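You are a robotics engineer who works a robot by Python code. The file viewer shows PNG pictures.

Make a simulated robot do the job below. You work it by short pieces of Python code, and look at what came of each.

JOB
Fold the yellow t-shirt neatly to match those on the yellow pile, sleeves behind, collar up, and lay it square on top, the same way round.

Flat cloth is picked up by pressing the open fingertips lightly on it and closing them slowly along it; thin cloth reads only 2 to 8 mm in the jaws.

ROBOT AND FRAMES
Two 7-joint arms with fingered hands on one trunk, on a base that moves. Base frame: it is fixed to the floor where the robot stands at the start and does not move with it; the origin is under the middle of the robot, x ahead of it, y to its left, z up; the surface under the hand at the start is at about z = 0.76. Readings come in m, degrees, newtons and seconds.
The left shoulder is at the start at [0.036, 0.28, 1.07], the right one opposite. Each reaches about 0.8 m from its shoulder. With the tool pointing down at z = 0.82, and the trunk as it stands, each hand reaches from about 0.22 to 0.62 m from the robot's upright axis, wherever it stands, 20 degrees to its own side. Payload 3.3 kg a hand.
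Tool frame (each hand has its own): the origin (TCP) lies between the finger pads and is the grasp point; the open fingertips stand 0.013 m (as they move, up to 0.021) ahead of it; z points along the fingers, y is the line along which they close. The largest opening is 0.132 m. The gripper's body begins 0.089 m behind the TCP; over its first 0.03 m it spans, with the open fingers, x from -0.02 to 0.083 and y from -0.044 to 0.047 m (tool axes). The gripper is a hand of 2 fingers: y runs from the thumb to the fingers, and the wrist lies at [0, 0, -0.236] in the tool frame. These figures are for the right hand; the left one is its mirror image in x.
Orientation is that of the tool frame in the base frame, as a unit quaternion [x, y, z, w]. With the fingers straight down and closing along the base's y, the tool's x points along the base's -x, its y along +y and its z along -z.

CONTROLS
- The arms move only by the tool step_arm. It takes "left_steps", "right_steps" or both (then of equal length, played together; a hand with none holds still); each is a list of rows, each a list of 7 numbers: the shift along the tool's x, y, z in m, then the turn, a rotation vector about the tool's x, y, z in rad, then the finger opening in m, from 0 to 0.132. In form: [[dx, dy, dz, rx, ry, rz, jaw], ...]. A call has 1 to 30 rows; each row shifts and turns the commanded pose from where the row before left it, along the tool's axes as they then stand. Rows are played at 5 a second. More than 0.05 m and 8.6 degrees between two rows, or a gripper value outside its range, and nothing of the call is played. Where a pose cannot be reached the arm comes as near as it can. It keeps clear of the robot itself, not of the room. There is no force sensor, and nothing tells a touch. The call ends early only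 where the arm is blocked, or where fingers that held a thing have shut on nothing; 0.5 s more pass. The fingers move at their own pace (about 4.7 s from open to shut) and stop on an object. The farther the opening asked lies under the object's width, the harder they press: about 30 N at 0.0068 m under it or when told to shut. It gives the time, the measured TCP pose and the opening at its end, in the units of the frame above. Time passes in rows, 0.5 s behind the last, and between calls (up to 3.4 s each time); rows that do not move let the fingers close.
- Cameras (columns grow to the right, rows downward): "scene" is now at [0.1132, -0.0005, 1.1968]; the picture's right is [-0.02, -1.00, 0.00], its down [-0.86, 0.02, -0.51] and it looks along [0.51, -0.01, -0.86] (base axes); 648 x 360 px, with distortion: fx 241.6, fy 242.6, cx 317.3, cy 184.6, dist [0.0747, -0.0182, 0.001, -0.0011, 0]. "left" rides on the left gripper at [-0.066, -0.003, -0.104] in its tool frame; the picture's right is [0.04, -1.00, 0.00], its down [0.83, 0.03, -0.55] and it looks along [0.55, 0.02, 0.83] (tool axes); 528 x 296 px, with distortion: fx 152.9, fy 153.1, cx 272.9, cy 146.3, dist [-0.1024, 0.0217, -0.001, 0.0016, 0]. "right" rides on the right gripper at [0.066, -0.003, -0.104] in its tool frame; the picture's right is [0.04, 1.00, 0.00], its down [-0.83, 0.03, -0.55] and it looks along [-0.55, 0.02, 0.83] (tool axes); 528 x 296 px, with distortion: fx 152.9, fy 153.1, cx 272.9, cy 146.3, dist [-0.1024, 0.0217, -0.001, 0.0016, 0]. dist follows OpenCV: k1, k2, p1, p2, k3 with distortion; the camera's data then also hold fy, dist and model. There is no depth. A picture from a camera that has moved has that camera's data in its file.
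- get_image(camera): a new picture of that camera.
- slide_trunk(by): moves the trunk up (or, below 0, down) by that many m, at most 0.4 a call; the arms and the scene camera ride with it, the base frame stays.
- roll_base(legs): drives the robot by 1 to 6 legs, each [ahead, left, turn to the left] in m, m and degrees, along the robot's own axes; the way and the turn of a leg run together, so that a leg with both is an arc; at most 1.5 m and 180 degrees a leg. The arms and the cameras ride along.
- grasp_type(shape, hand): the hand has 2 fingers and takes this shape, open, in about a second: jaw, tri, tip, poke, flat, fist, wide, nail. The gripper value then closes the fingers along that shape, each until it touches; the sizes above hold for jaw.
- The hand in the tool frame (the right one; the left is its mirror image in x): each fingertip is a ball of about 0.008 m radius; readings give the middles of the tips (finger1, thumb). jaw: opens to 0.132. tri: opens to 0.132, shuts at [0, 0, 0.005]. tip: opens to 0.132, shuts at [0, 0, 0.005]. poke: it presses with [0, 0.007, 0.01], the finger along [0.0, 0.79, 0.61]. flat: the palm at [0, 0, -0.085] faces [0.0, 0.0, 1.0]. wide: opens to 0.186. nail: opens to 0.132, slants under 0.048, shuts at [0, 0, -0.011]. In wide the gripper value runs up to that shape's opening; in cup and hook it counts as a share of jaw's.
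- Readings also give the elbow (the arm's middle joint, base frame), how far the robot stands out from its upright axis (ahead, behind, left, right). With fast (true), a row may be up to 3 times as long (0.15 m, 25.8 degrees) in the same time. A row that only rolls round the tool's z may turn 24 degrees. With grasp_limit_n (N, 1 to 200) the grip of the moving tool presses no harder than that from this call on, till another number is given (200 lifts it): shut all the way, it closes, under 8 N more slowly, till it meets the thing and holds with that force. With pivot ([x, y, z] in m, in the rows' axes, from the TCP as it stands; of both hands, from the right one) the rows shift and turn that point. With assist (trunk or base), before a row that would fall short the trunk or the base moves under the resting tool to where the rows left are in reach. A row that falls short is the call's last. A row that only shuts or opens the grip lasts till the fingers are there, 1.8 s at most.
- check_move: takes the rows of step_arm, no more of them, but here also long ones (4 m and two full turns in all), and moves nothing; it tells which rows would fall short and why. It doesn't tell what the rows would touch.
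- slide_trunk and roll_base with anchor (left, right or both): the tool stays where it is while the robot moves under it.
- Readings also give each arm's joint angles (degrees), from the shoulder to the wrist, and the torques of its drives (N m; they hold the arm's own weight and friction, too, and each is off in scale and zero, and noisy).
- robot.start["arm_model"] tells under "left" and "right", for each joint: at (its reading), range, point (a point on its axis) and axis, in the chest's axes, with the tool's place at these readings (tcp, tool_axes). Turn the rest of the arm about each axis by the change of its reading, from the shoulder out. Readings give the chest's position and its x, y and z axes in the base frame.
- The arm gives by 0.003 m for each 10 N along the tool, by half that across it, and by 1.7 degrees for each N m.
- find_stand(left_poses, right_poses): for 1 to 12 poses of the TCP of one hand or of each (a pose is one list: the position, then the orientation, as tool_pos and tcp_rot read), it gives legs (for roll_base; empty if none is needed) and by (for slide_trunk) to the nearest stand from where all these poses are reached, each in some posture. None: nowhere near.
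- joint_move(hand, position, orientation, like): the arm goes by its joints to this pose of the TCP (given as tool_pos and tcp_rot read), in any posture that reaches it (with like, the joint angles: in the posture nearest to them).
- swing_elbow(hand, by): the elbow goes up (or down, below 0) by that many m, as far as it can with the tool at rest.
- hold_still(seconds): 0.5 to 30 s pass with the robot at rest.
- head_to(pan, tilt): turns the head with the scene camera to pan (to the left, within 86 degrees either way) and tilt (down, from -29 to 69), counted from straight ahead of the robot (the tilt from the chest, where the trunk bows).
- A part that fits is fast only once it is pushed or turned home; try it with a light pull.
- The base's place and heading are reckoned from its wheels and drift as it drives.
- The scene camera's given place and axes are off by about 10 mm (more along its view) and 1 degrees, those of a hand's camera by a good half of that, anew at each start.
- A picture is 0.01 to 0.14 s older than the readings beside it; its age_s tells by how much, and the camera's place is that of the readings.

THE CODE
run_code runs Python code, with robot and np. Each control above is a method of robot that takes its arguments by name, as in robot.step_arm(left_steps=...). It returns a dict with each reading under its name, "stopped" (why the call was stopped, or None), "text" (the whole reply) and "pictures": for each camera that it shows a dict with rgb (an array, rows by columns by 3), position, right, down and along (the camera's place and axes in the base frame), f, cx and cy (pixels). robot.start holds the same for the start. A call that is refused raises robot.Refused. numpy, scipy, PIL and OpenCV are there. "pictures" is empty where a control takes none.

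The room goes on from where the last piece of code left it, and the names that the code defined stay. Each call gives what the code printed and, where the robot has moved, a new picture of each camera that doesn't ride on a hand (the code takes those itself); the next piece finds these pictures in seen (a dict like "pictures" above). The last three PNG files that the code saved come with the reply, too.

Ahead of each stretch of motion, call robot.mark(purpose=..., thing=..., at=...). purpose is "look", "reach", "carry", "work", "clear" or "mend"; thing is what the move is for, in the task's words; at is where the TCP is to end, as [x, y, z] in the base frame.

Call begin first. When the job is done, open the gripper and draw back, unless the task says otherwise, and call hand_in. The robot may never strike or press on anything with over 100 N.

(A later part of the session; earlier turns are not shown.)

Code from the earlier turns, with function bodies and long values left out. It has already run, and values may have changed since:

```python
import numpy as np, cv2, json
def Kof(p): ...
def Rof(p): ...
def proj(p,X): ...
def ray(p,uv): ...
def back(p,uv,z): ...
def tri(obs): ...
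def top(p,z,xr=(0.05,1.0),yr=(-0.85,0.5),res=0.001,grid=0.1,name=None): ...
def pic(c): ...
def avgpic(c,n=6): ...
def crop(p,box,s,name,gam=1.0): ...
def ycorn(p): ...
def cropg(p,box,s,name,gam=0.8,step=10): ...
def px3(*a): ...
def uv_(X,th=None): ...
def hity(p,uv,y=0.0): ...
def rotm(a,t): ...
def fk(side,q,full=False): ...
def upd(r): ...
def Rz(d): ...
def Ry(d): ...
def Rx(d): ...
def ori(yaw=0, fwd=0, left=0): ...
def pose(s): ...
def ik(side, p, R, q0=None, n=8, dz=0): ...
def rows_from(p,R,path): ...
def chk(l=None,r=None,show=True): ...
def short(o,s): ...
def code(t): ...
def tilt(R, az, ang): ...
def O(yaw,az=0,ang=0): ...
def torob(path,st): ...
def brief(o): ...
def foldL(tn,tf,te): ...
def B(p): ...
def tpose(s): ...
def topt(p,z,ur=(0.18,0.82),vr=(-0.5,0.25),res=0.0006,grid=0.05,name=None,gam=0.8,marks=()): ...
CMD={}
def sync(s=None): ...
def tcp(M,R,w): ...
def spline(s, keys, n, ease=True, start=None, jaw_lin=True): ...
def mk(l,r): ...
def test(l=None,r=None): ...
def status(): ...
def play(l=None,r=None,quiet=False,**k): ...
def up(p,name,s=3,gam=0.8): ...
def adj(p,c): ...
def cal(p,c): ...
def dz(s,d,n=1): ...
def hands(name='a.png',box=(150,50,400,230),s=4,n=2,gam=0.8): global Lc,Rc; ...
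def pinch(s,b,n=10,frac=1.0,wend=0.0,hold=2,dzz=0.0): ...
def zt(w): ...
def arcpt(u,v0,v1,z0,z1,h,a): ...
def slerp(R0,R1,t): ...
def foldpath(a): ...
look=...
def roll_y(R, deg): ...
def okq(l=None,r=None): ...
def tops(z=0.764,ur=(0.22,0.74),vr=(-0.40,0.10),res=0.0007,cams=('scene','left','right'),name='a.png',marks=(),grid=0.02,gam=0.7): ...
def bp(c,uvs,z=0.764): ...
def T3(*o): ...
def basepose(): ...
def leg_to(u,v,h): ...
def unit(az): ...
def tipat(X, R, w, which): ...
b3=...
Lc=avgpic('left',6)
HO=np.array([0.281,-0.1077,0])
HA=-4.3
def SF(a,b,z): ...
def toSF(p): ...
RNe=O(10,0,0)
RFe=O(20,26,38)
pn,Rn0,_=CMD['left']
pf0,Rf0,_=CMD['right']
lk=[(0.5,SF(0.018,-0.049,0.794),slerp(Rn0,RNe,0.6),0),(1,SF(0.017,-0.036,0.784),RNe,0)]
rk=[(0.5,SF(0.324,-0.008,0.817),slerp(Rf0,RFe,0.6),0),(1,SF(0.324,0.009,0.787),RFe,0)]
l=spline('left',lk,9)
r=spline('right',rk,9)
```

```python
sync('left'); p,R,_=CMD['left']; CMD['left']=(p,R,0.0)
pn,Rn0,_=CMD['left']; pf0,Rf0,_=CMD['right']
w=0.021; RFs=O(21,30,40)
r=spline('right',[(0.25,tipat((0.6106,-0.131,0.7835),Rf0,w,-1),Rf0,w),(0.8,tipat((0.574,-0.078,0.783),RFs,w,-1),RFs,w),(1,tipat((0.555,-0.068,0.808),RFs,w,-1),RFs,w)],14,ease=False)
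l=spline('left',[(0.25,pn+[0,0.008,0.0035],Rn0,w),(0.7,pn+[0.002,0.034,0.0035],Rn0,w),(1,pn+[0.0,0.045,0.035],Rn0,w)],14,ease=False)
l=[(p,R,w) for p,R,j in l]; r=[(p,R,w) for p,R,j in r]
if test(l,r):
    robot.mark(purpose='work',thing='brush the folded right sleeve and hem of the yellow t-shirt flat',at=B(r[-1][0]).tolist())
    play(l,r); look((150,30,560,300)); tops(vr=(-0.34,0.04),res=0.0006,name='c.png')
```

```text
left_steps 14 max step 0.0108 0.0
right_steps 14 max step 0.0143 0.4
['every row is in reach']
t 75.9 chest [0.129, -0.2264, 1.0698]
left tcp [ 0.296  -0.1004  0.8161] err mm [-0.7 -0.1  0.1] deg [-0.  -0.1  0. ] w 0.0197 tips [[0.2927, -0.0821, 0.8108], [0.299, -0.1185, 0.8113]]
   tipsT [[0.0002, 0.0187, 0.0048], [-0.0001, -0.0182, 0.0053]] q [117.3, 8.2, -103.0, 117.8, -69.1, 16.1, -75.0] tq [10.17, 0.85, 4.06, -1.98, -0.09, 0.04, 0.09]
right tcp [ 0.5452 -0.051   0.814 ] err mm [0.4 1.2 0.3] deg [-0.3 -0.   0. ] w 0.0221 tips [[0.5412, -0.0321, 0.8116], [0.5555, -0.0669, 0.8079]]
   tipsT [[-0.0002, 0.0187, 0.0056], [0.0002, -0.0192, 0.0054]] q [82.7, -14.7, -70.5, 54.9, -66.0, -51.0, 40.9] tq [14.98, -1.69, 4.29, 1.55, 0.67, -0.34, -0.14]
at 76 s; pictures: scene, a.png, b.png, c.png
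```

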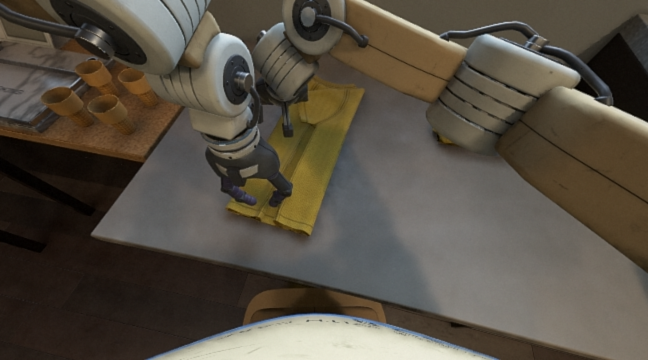

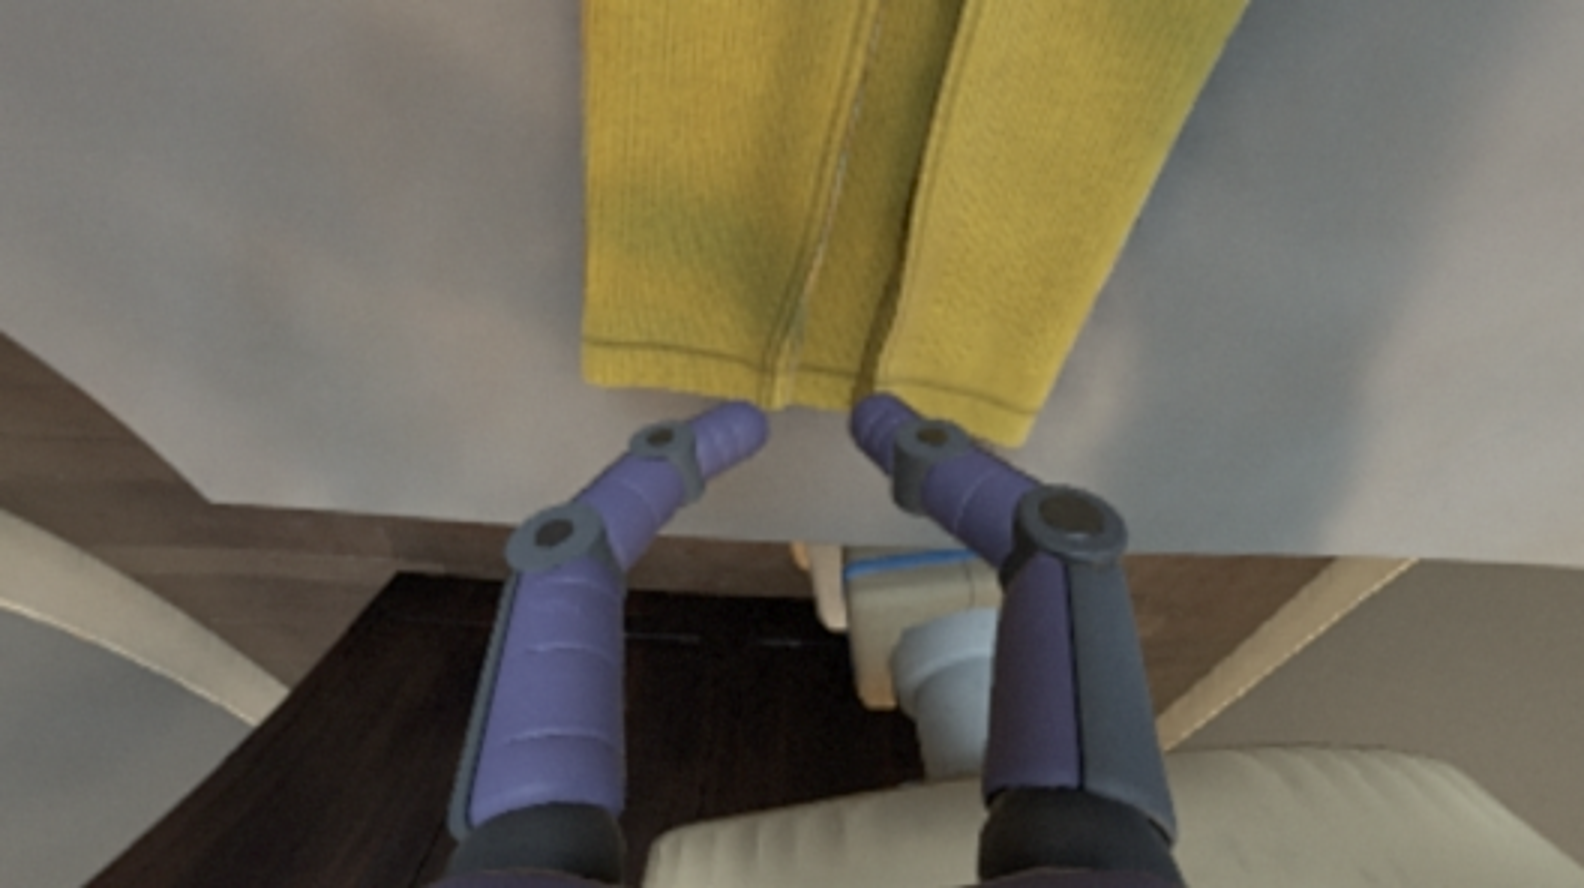

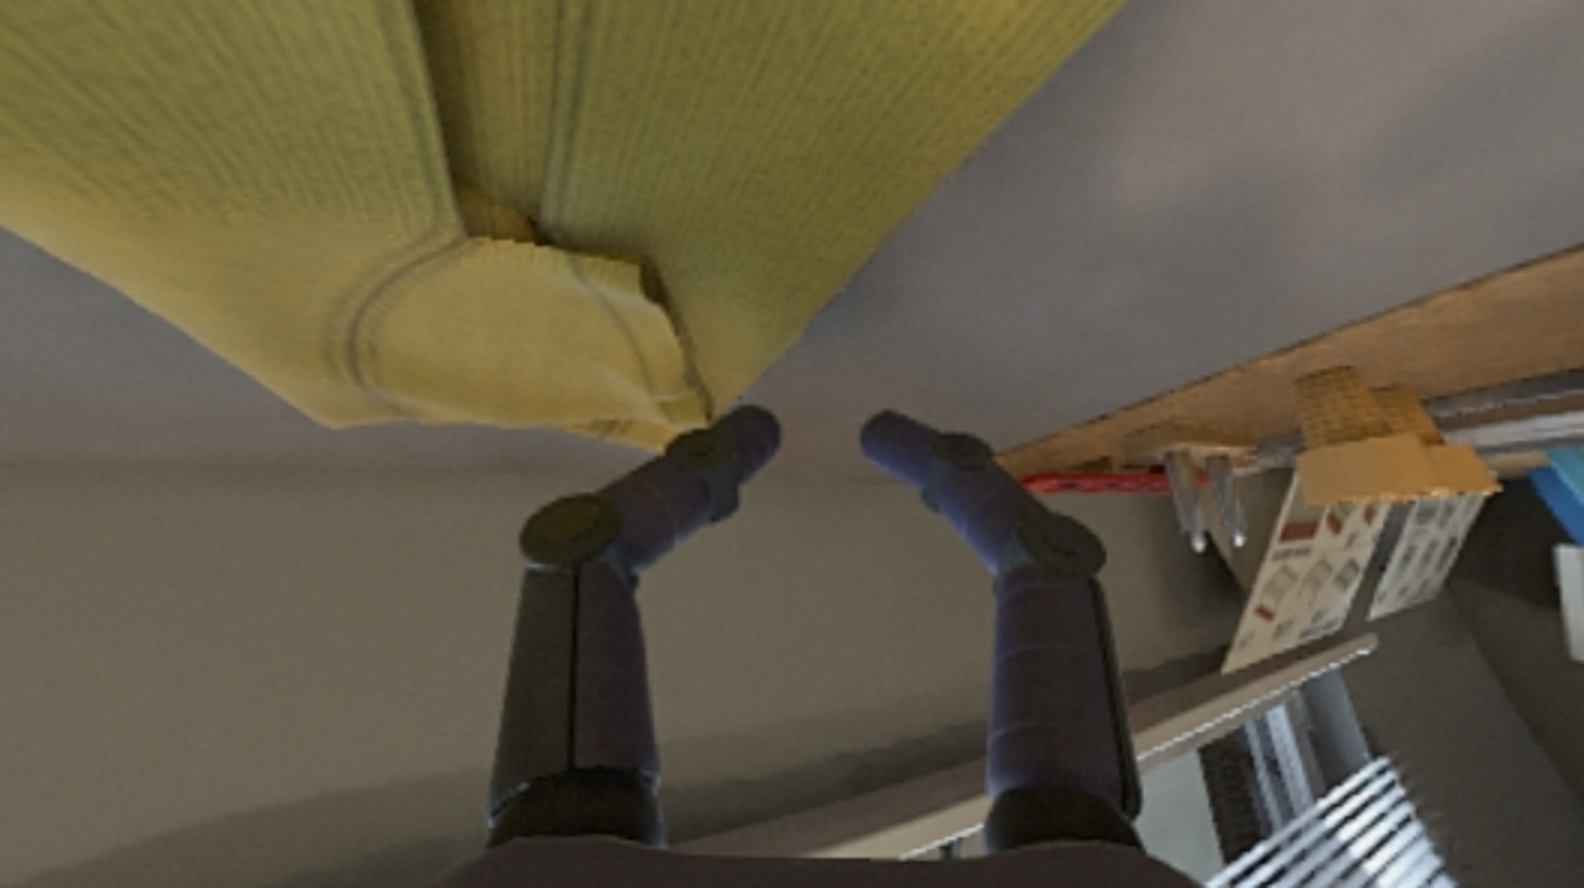

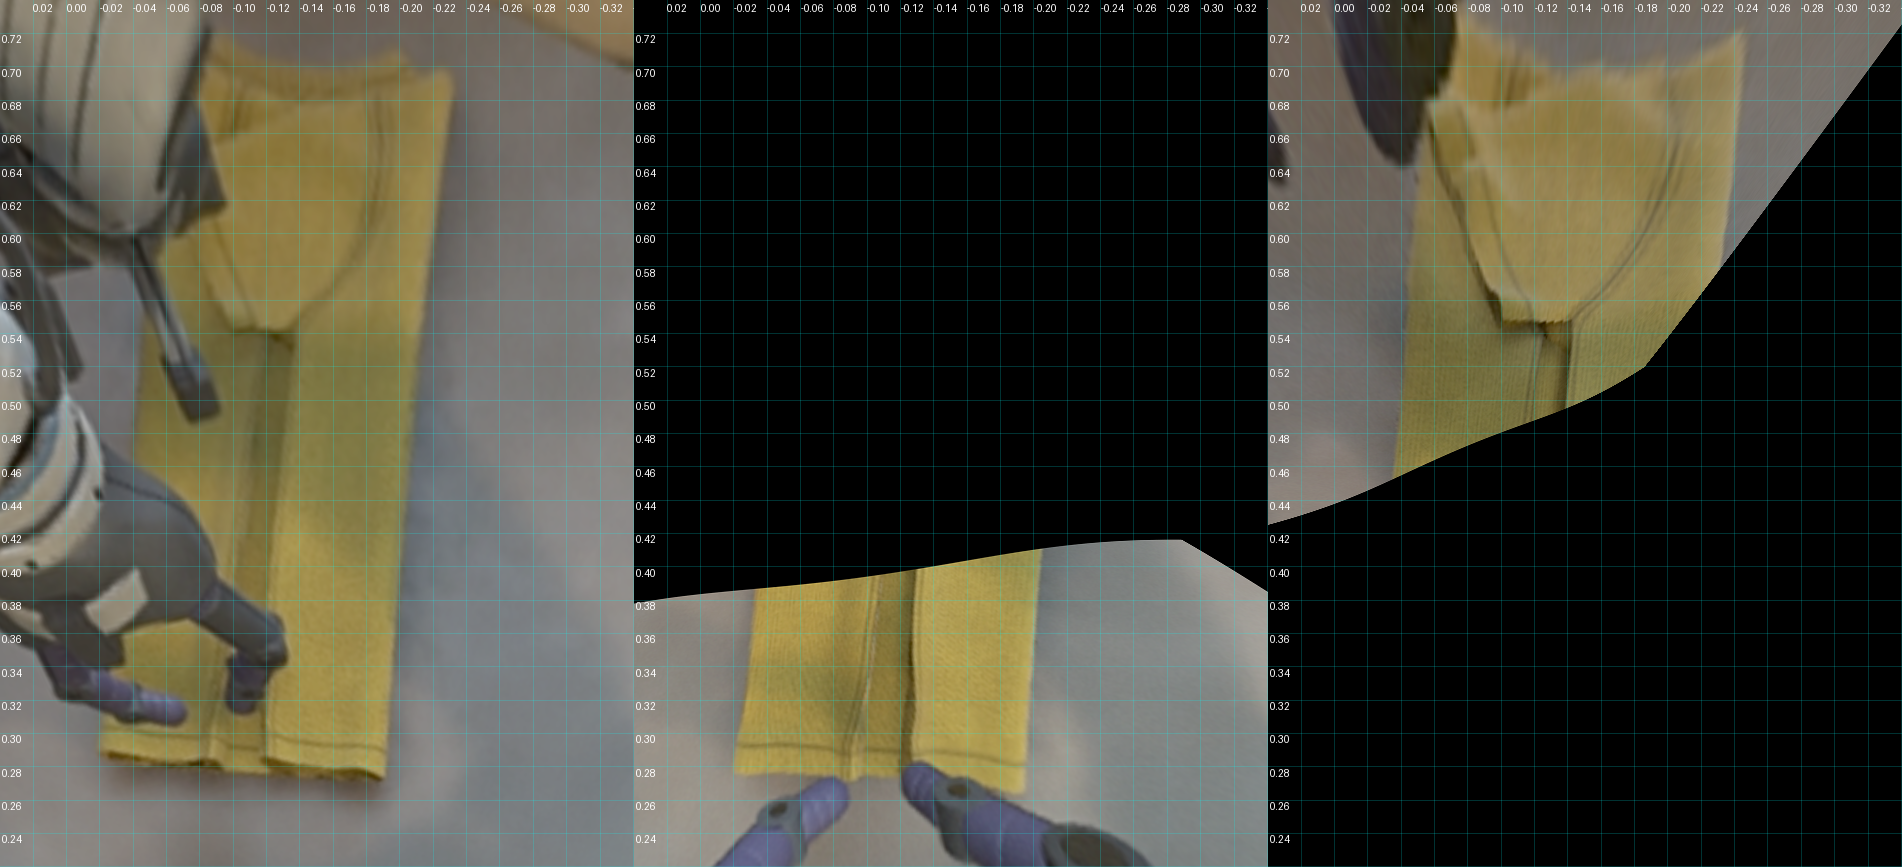

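```python
sync()
HO=np.array([0.2765,-0.107,0]); HA=-4.4
wH=0.056; bH=0.057
def RH(s,lean,fwd=0,roll=0):
    R=O(90+HA,HA+(-90 if s=='left' else 90),lean)
    R=tilt(R,HA,fwd)
    return roll_y(R,roll)
print(RH('left',20,0,2.5)[:,1],RH('right',20,0,2.5)[:,1])
def hempath(s,lean,fw,aend):
    b=bH if s=='left' else -bH
    R0=RH(s,lean,0,2.5)
    return [(SF(0.06,b*1.3,0.85),slerp(CMD[s][1],R0,0.6),wH),(SF(0.028,b,0.81),R0,wH),(SF(0.028,b,0.775),R0,wH),(SF(0.055,b,0.775),R0,0),(SF(0.03,b,0.86),RH(s,lean),0),(SF(0.02,b,0.95),RH(s,lean),0),
            (SF(0.12,b,0.92),RH(s,lean,fw/2),0),(SF(0.2,b,0.85),RH(s,lean,fw),0),(SF(aend-0.04,b,0.795),RH(s,lean,fw),0),(SF(aend+0.03,b,0.795),RH(s,lean,fw),0.02),(SF(aend+0.01,b,0.84),RH(s,lean,fw),0.02)]
for ll,lr in [(15,20),(10,25),(20,20)]:
  for fw in (0,8,15):
    for aend in (0.27,0.30):
        o=robot.check_move(**mk(hempath('left',ll,fw,aend),hempath('right',lr,fw,aend)))
        print(ll,lr,fw,aend,{k:v[:50] for k,v in brief(o).items()})
```

```text
[-0.99724833  0.06177127 -0.04098882] [-0.99495923  0.09152075 -0.04098882]
15 20 0 0.27 {'left': 'row 10, 11 (row 10: joint 3 at its end (1 is at th', 'right': 'ok'}
15 20 0 0.3 {'left': 'row 9, 10, 11 (row 9: joint 3 at its end (1 is at ', 'right': 'ok'}
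15 20 8 0.27 {'left': 'row 10 (row 10: joint 3 at its end (1 is at the sh', 'right': 'ok'}
15 20 8 0.3 {'left': 'row 10, 11 (row 10: joint 3 at its end (1 is at th', 'right': 'ok'}
15 20 15 0.27 {'left': 'ok', 'right': 'ok'}
15 20 15 0.3 {'left': 'row 10 (row 10: joint 3 at its end (1 is at the sh', 'right': 'ok'}
10 25 0 0.27 {'left': 'row 10, 11 (row 10: joint 3 at its end (1 is at th', 'right': 'ok'}
10 25 0 0.3 {'left': 'row 9, 10, 11 (row 9: joint 3 at its end (1 is at ', 'right': 'ok'}
10 25 8 0.27 {'left': 'row 10, 11 (row 10: joint 3 at its end (1 is at th', 'right': 'ok'}
10 25 8 0.3 {'left': 'row 10, 11 (row 10: joint 3 at its end (1 is at th', 'right': 'ok'}
10 25 15 0.27 {'left': 'ok', 'right': 'ok'}
10 25 15 0.3 {'left': 'row 10 (row 10: joint 3 at its end (1 is at the sh', 'right': 'ok'}
20 20 0 0.27 {'left': 'row 10, 11 (row 10: joint 3 at its end (1 is at th', 'right': 'ok'}
20 20 0 0.3 {'left': 'row 9, 10, 11 (row 9: joint 3 at its end (1 is at ', 'right': 'ok'}
20 20 8 0.27 {'left': 'row 10 (row 10: joint 3 at its end (1 is at the sh', 'right': 'ok'}
20 20 8 0.3 {'left': 'row 10, 11 (row 10: joint 3 at its end (1 is at th', 'right': 'ok'}
20 20 15 0.27 {'left': 'ok', 'right': 'ok'}
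20 20 15 0.3 {'left': 'row 10 (row 10: joint 3 at its end (1 is at the sh', 'right': 'ok'}
at 76 s; pictures: scene
```

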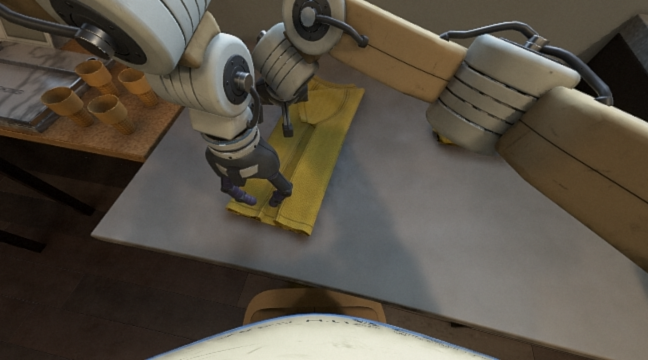

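```python
RL=RH('left',15,0,2.5); RR=RH('right',18,0,2.5)
aM=-0.009+wH/2+0.0085
l=spline('left',[(0.5,SF(0.035,0.05,0.825),slerp(CMD['left'][1],RL,0.6),0.045),(1,tcp(SF(aM,bH,0.803),RL,wH),RL,wH)],15)
r=spline('right',[(0.5,SF(0.17,-0.07,0.85),slerp(CMD['right'][1],RR,0.55),0.045),(1,tcp(SF(aM,-bH,0.803),RR,wH),RR,wH)],15)
if test(l,r):
    robot.mark(purpose='reach',thing='hem of the yellow t-shirt',at=B(SF(aM,-bH,0.775)).tolist())
    play(l,r); look((150,30,560,300)); tops(ur=(0.22,0.76),vr=(-0.30,0.04),res=0.0006,name='c.png')
```

```text
left_steps 15 max step 0.0077 8.0
right_steps 15 max step 0.0295 6.2
['every row is in reach']
t 79.6 chest [0.1287, -0.2263, 1.0698]
left tcp [ 0.3082 -0.0501  0.8076] err mm [-0.   0.8 -0.4] deg [0.1 0.3 0.1] w 0.0547 tips [[0.2738, -0.0496, 0.8012], [0.3456, -0.0541, 0.8047]]
   tipsT [[0.0003, 0.0345, 0.0054], [0.0005, -0.0375, 0.0046]] q [108.2, 31.6, -99.1, 122.0, -67.1, 11.1, -15.7] tq [10.77, -1.02, 4.5, -1.2, 0.27, 0.0, 0.11]
right tcp [ 0.2985 -0.1673  0.8067] err mm [-0.7  0.2 -1.2] deg [ 0.4 -0.  -0.3] w 0.0557 tips [[0.263, -0.1622, 0.8003], [0.3356, -0.1686, 0.8031]]
   tipsT [[-0.0001, 0.036, 0.0052], [-0.0005, -0.0369, 0.0056]] q [107.4, -1.6, -94.4, 119.2, -69.7, -6.9, 50.7] tq [11.17, 1.73, 5.77, -0.82, 0.17, -0.36, -0.15]
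at 80 s; pictures: scene, a.png, b.png, c.png
```

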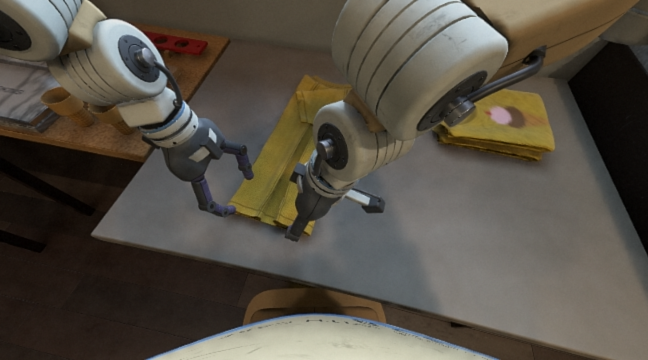

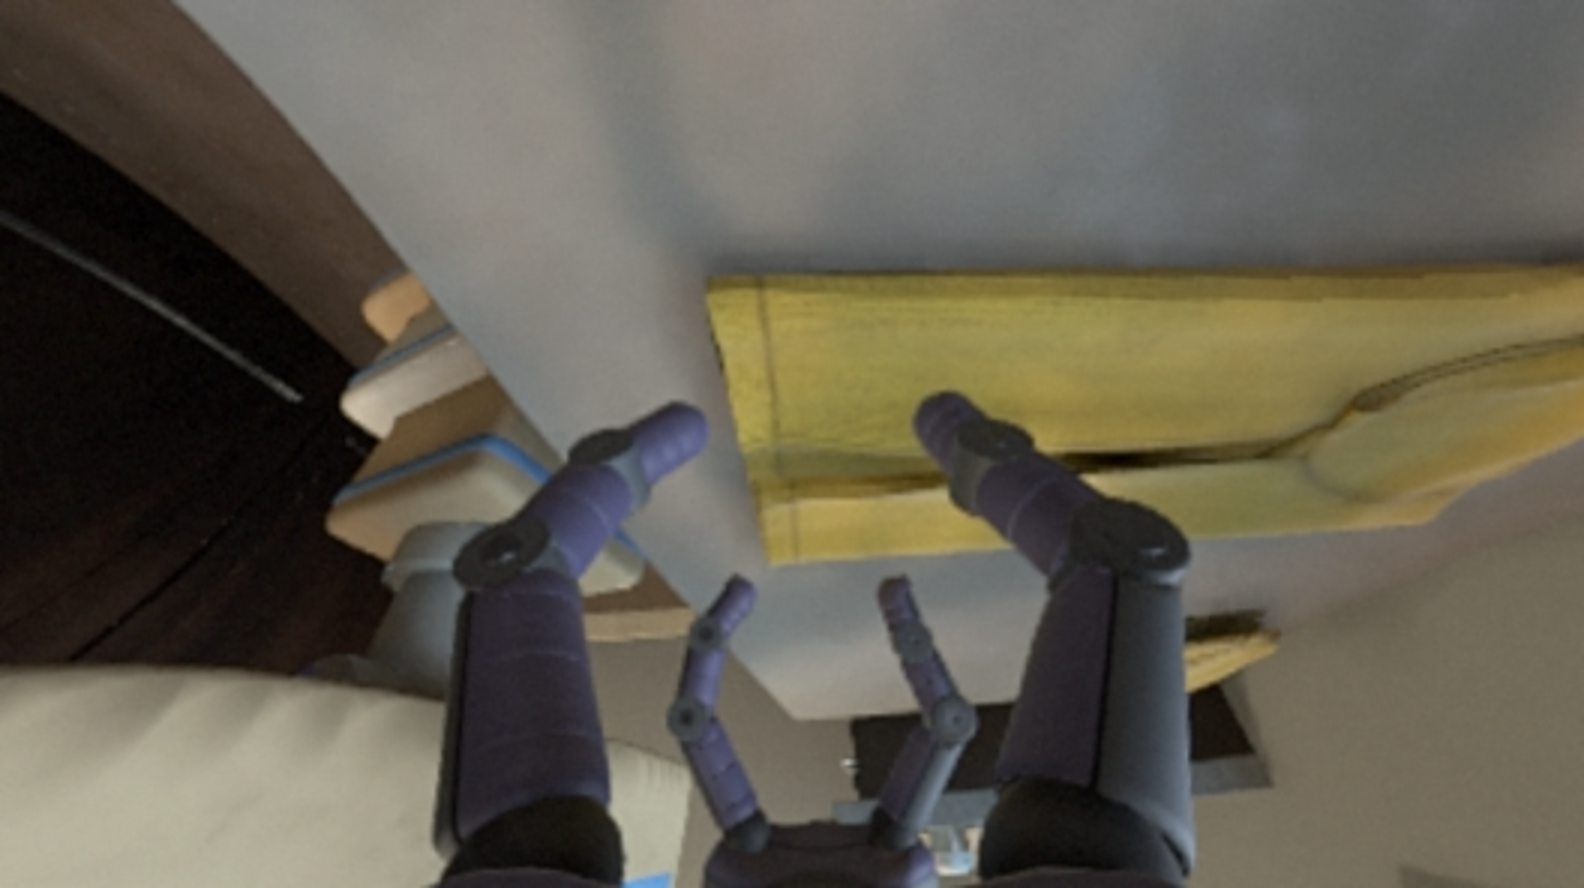

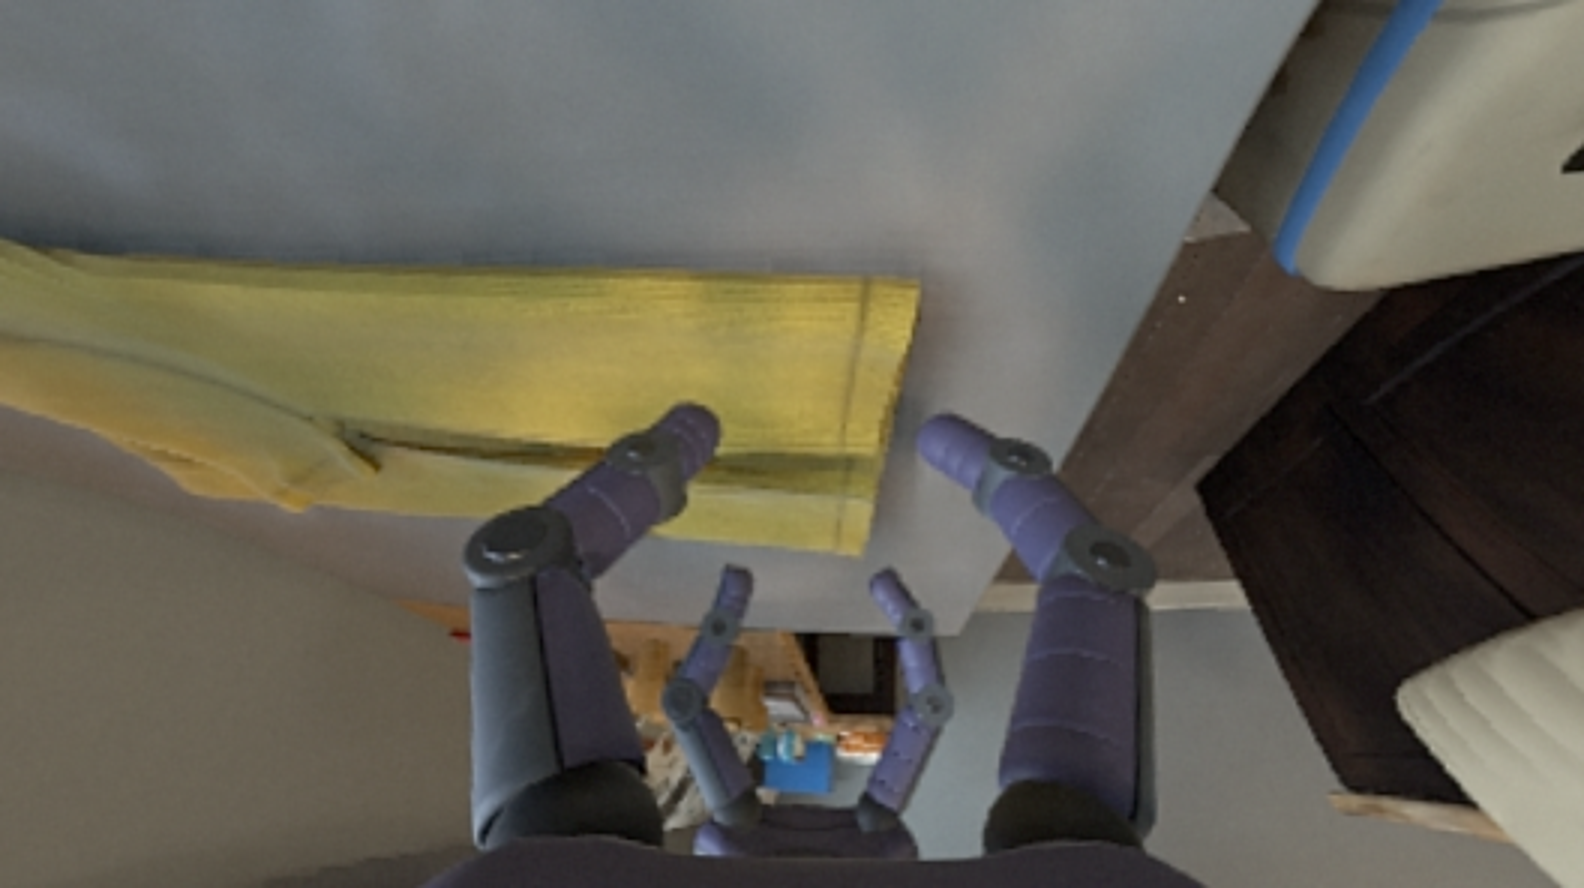

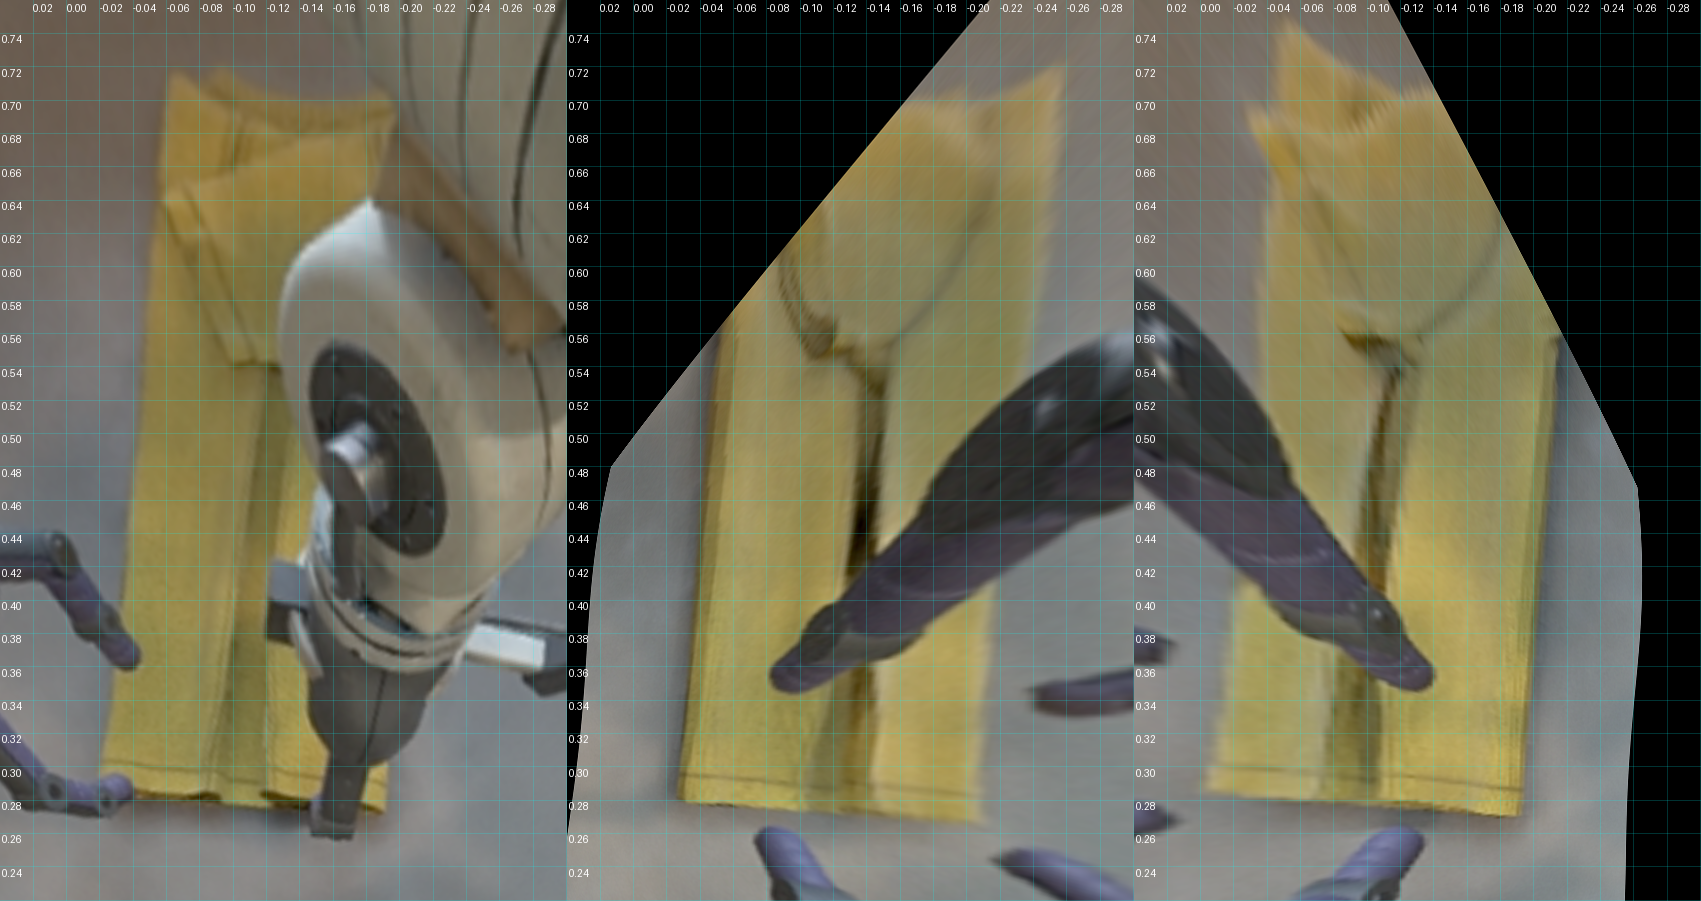

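```python
ML=SF(aM-0.004,bH,0.7697); MR=SF(aM+0.001,-bH,0.7703)
l=spline('left',[(0.7,tcp(ML+[0,0,0.007],RL,wH),RL,wH),(1,tcp(ML,RL,wH),RL,wH)],6)
r=spline('right',[(0.7,tcp(MR+[0,0,0.007],RR,wH),RR,wH),(1,tcp(MR,RR,wH),RR,wH)],6)
if test(l,r):
    play(l,r,grasp_limit_n=10); hands()
```

```text
left_steps 6 max step 0.0077 0.0
right_steps 6 max step 0.0075 0.0
['every row is in reach']
t 81.2 chest [0.1282, -0.2267, 1.07]
left tcp [ 0.3036 -0.0498  0.7763] err mm [-0.6  0.8  1.6] deg [0.2 0.4 0.1] w 0.0552 tips [[0.2692, -0.0493, 0.77], [0.341, -0.0539, 0.7733]]
   tipsT [[0.0003, 0.0345, 0.0054], [0.0005, -0.0375, 0.0046]] q [103.6, 31.6, -101.3, 121.8, -65.5, 5.9, -17.5] tq [9.78, -1.64, 3.53, -0.64, 0.13, -0.03, 0.11]
right tcp [ 0.2992 -0.167   0.7762] err mm [-1.   0.6  1. ] deg [ 0.4  0.1 -0.1] w 0.0559 tips [[0.2648, -0.1622, 0.7697], [0.3363, -0.1682, 0.7725]]
   tipsT [[0.0001, 0.0349, 0.0054], [-0.0005, -0.0369, 0.0056]] q [103.0, -2.0, -98.2, 117.6, -68.0, -11.8, 48.0] tq [9.94, 1.24, 4.38, -0.85, -0.05, -0.15, -0.18]
at 81 s; pictures: scene, a.png
```

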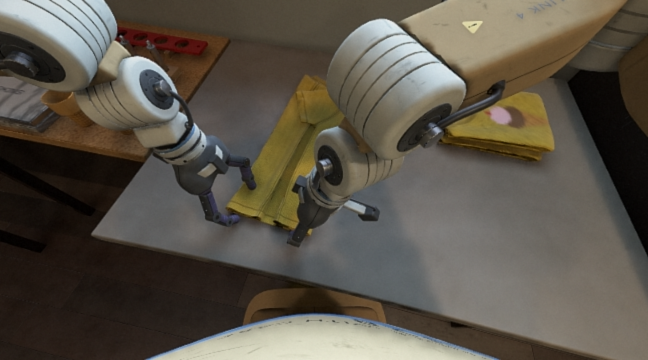

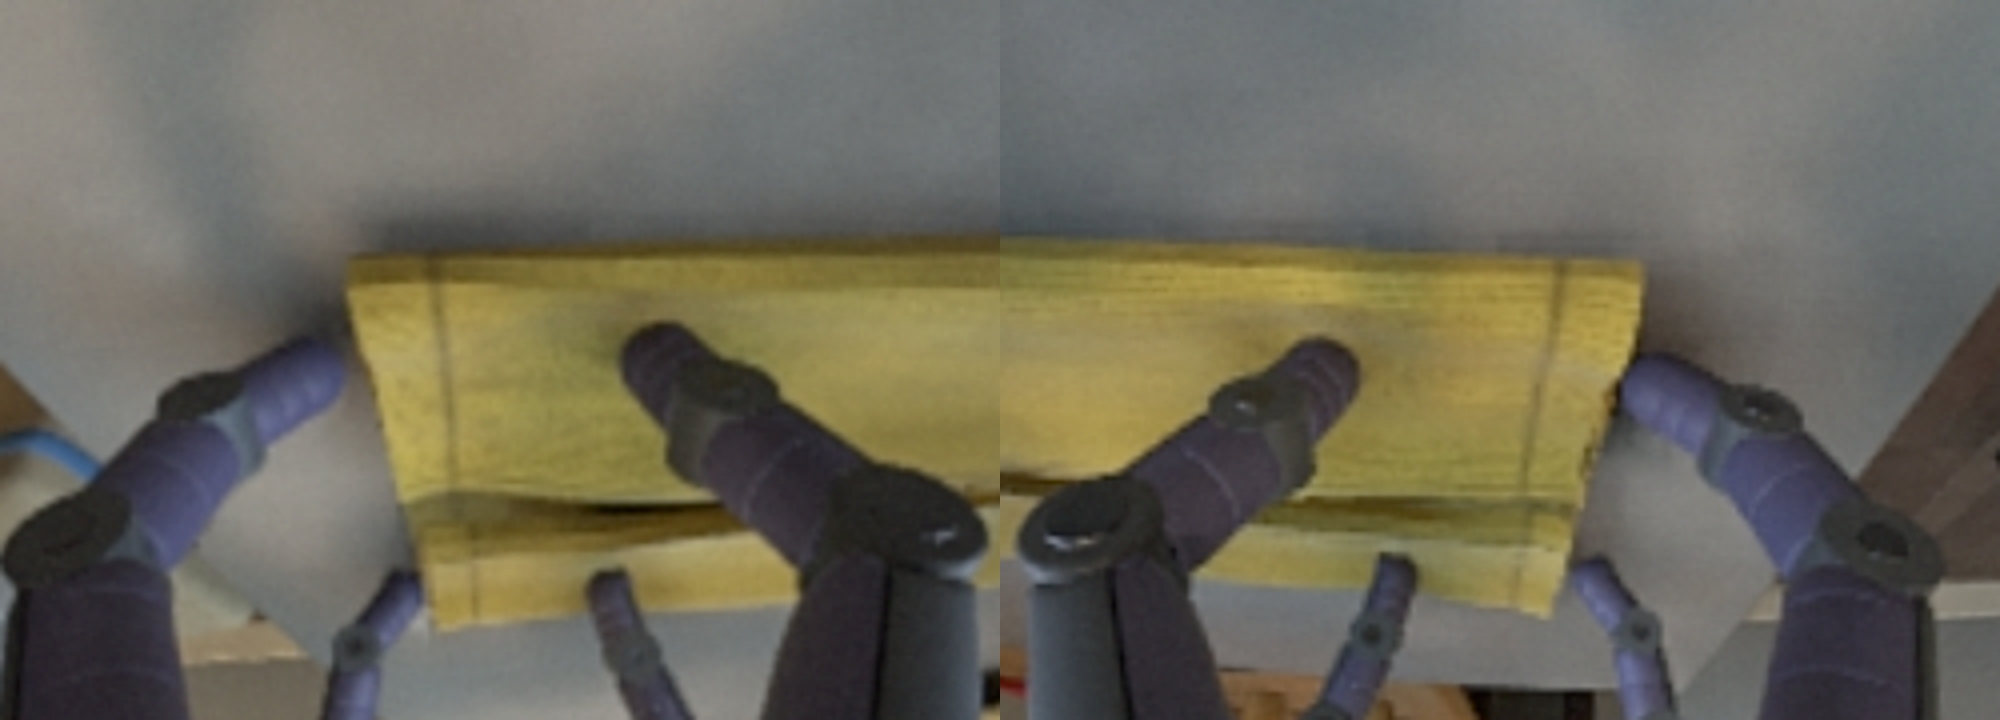

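```python
e=unit(HA)
l=pinch('left',e[:2],8,frac=0.4,wend=0.022,hold=0,dzz=-0.0008); r=pinch('right',e[:2],8,frac=0.4,wend=0.022,hold=0,dzz=-0.0012)
robot.mark(purpose='work',thing='pinch the hem of the yellow t-shirt',at=B(r[-1][0]).tolist())
play(l,r,grasp_limit_n=10); hands()
```

```text
t 85.8 chest [0.128, -0.2269, 1.0699]
left tcp [ 0.3094 -0.0503  0.7754] err mm [-1.5  0.8  1.5] deg [0.  0.2 0.1] w 0.0214 tips [[0.2919, -0.0506, 0.7701], [0.3269, -0.053, 0.772]]
   tipsT [[0.0002, 0.0177, 0.0048], [0.0004, -0.0174, 0.0043]] q [103.4, 31.0, -101.4, 120.2, -65.5, 6.1, -18.6] tq [10.42, -1.37, 3.63, -0.76, -0.03, -0.05, 0.1]
right tcp [ 0.3053 -0.1673  0.7759] err mm [-1.7  0.8  1.9] deg [ 0.4 -0.1 -0.1] w 0.0211 tips [[0.2877, -0.1634, 0.7707], [0.3238, -0.1673, 0.7725]]
   tipsT [[-0.0007, 0.0181, 0.0049], [-0.0003, -0.0183, 0.0045]] q [102.9, -1.3, -98.4, 116.9, -67.8, -11.7, 46.6] tq [10.48, 0.92, 3.5, -0.48, -0.25, -0.12, -0.03]
at 86 s; pictures: scene, a.png
```

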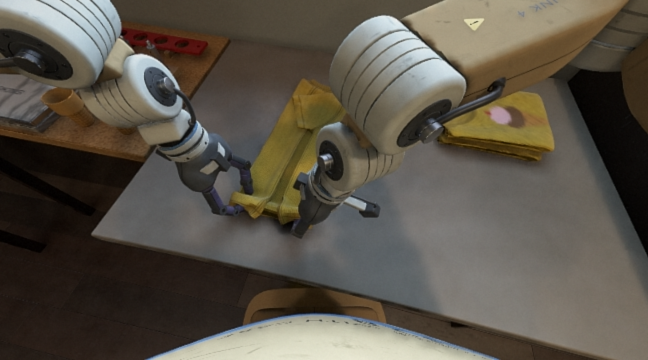

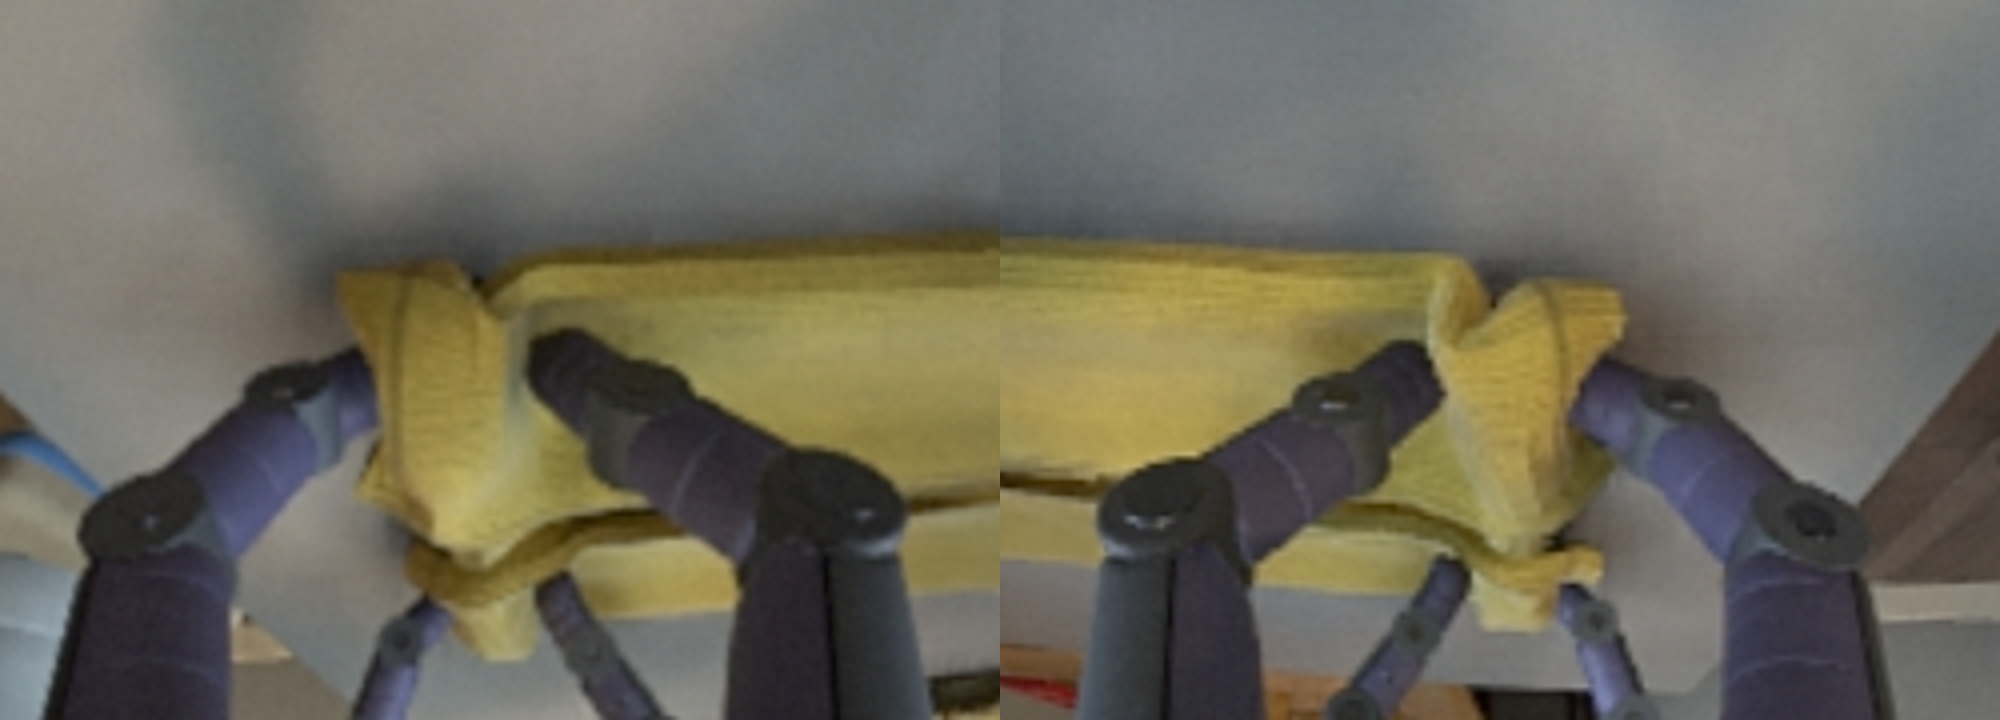

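```python
l=pinch('left',e[:2],5,frac=0.0,wend=0.0,hold=2,dzz=0.001); r=pinch('right',e[:2],5,frac=0.0,wend=0.0,hold=2,dzz=0.001)
play(l,r,grasp_limit_n=10); hands(); Sc=avgpic('scene',5); crop(Sc,(200,160,340,250),10,'b.png',0.7)
```

```text
t 87.6 chest [0.1286, -0.2264, 1.0698]
left tcp [ 0.3106 -0.0506  0.7755] err mm [-0.3  0.6  0.6] deg [0.1 0.3 0.1] w 0.012 tips [[0.3021, -0.0506, 0.7719], [0.3231, -0.0515, 0.7733]]
   tipsT [[-0.0003, 0.0087, 0.0033], [-0.0005, -0.0124, 0.0026]] q [103.5, 30.9, -101.3, 120.0, -65.5, 6.1, -18.5] tq [10.17, -1.33, 4.04, -0.48, 0.2, 0.11, 0.12]
right tcp [ 0.3061 -0.1675  0.7754] err mm [-0.9  0.6  0.4] deg [ 0.4 -0.1 -0.1] w 0.0139 tips [[0.2968, -0.1659, 0.7721], [0.3182, -0.1679, 0.7733]]
   tipsT [[0.0003, 0.0095, 0.003], [0.0002, -0.012, 0.0027]] q [102.9, -1.2, -98.4, 116.9, -67.8, -11.7, 46.6] tq [10.59, 1.15, 5.09, -0.54, 0.1, -0.08, -0.08]
at 88 s; pictures: scene, a.png, b.png
```

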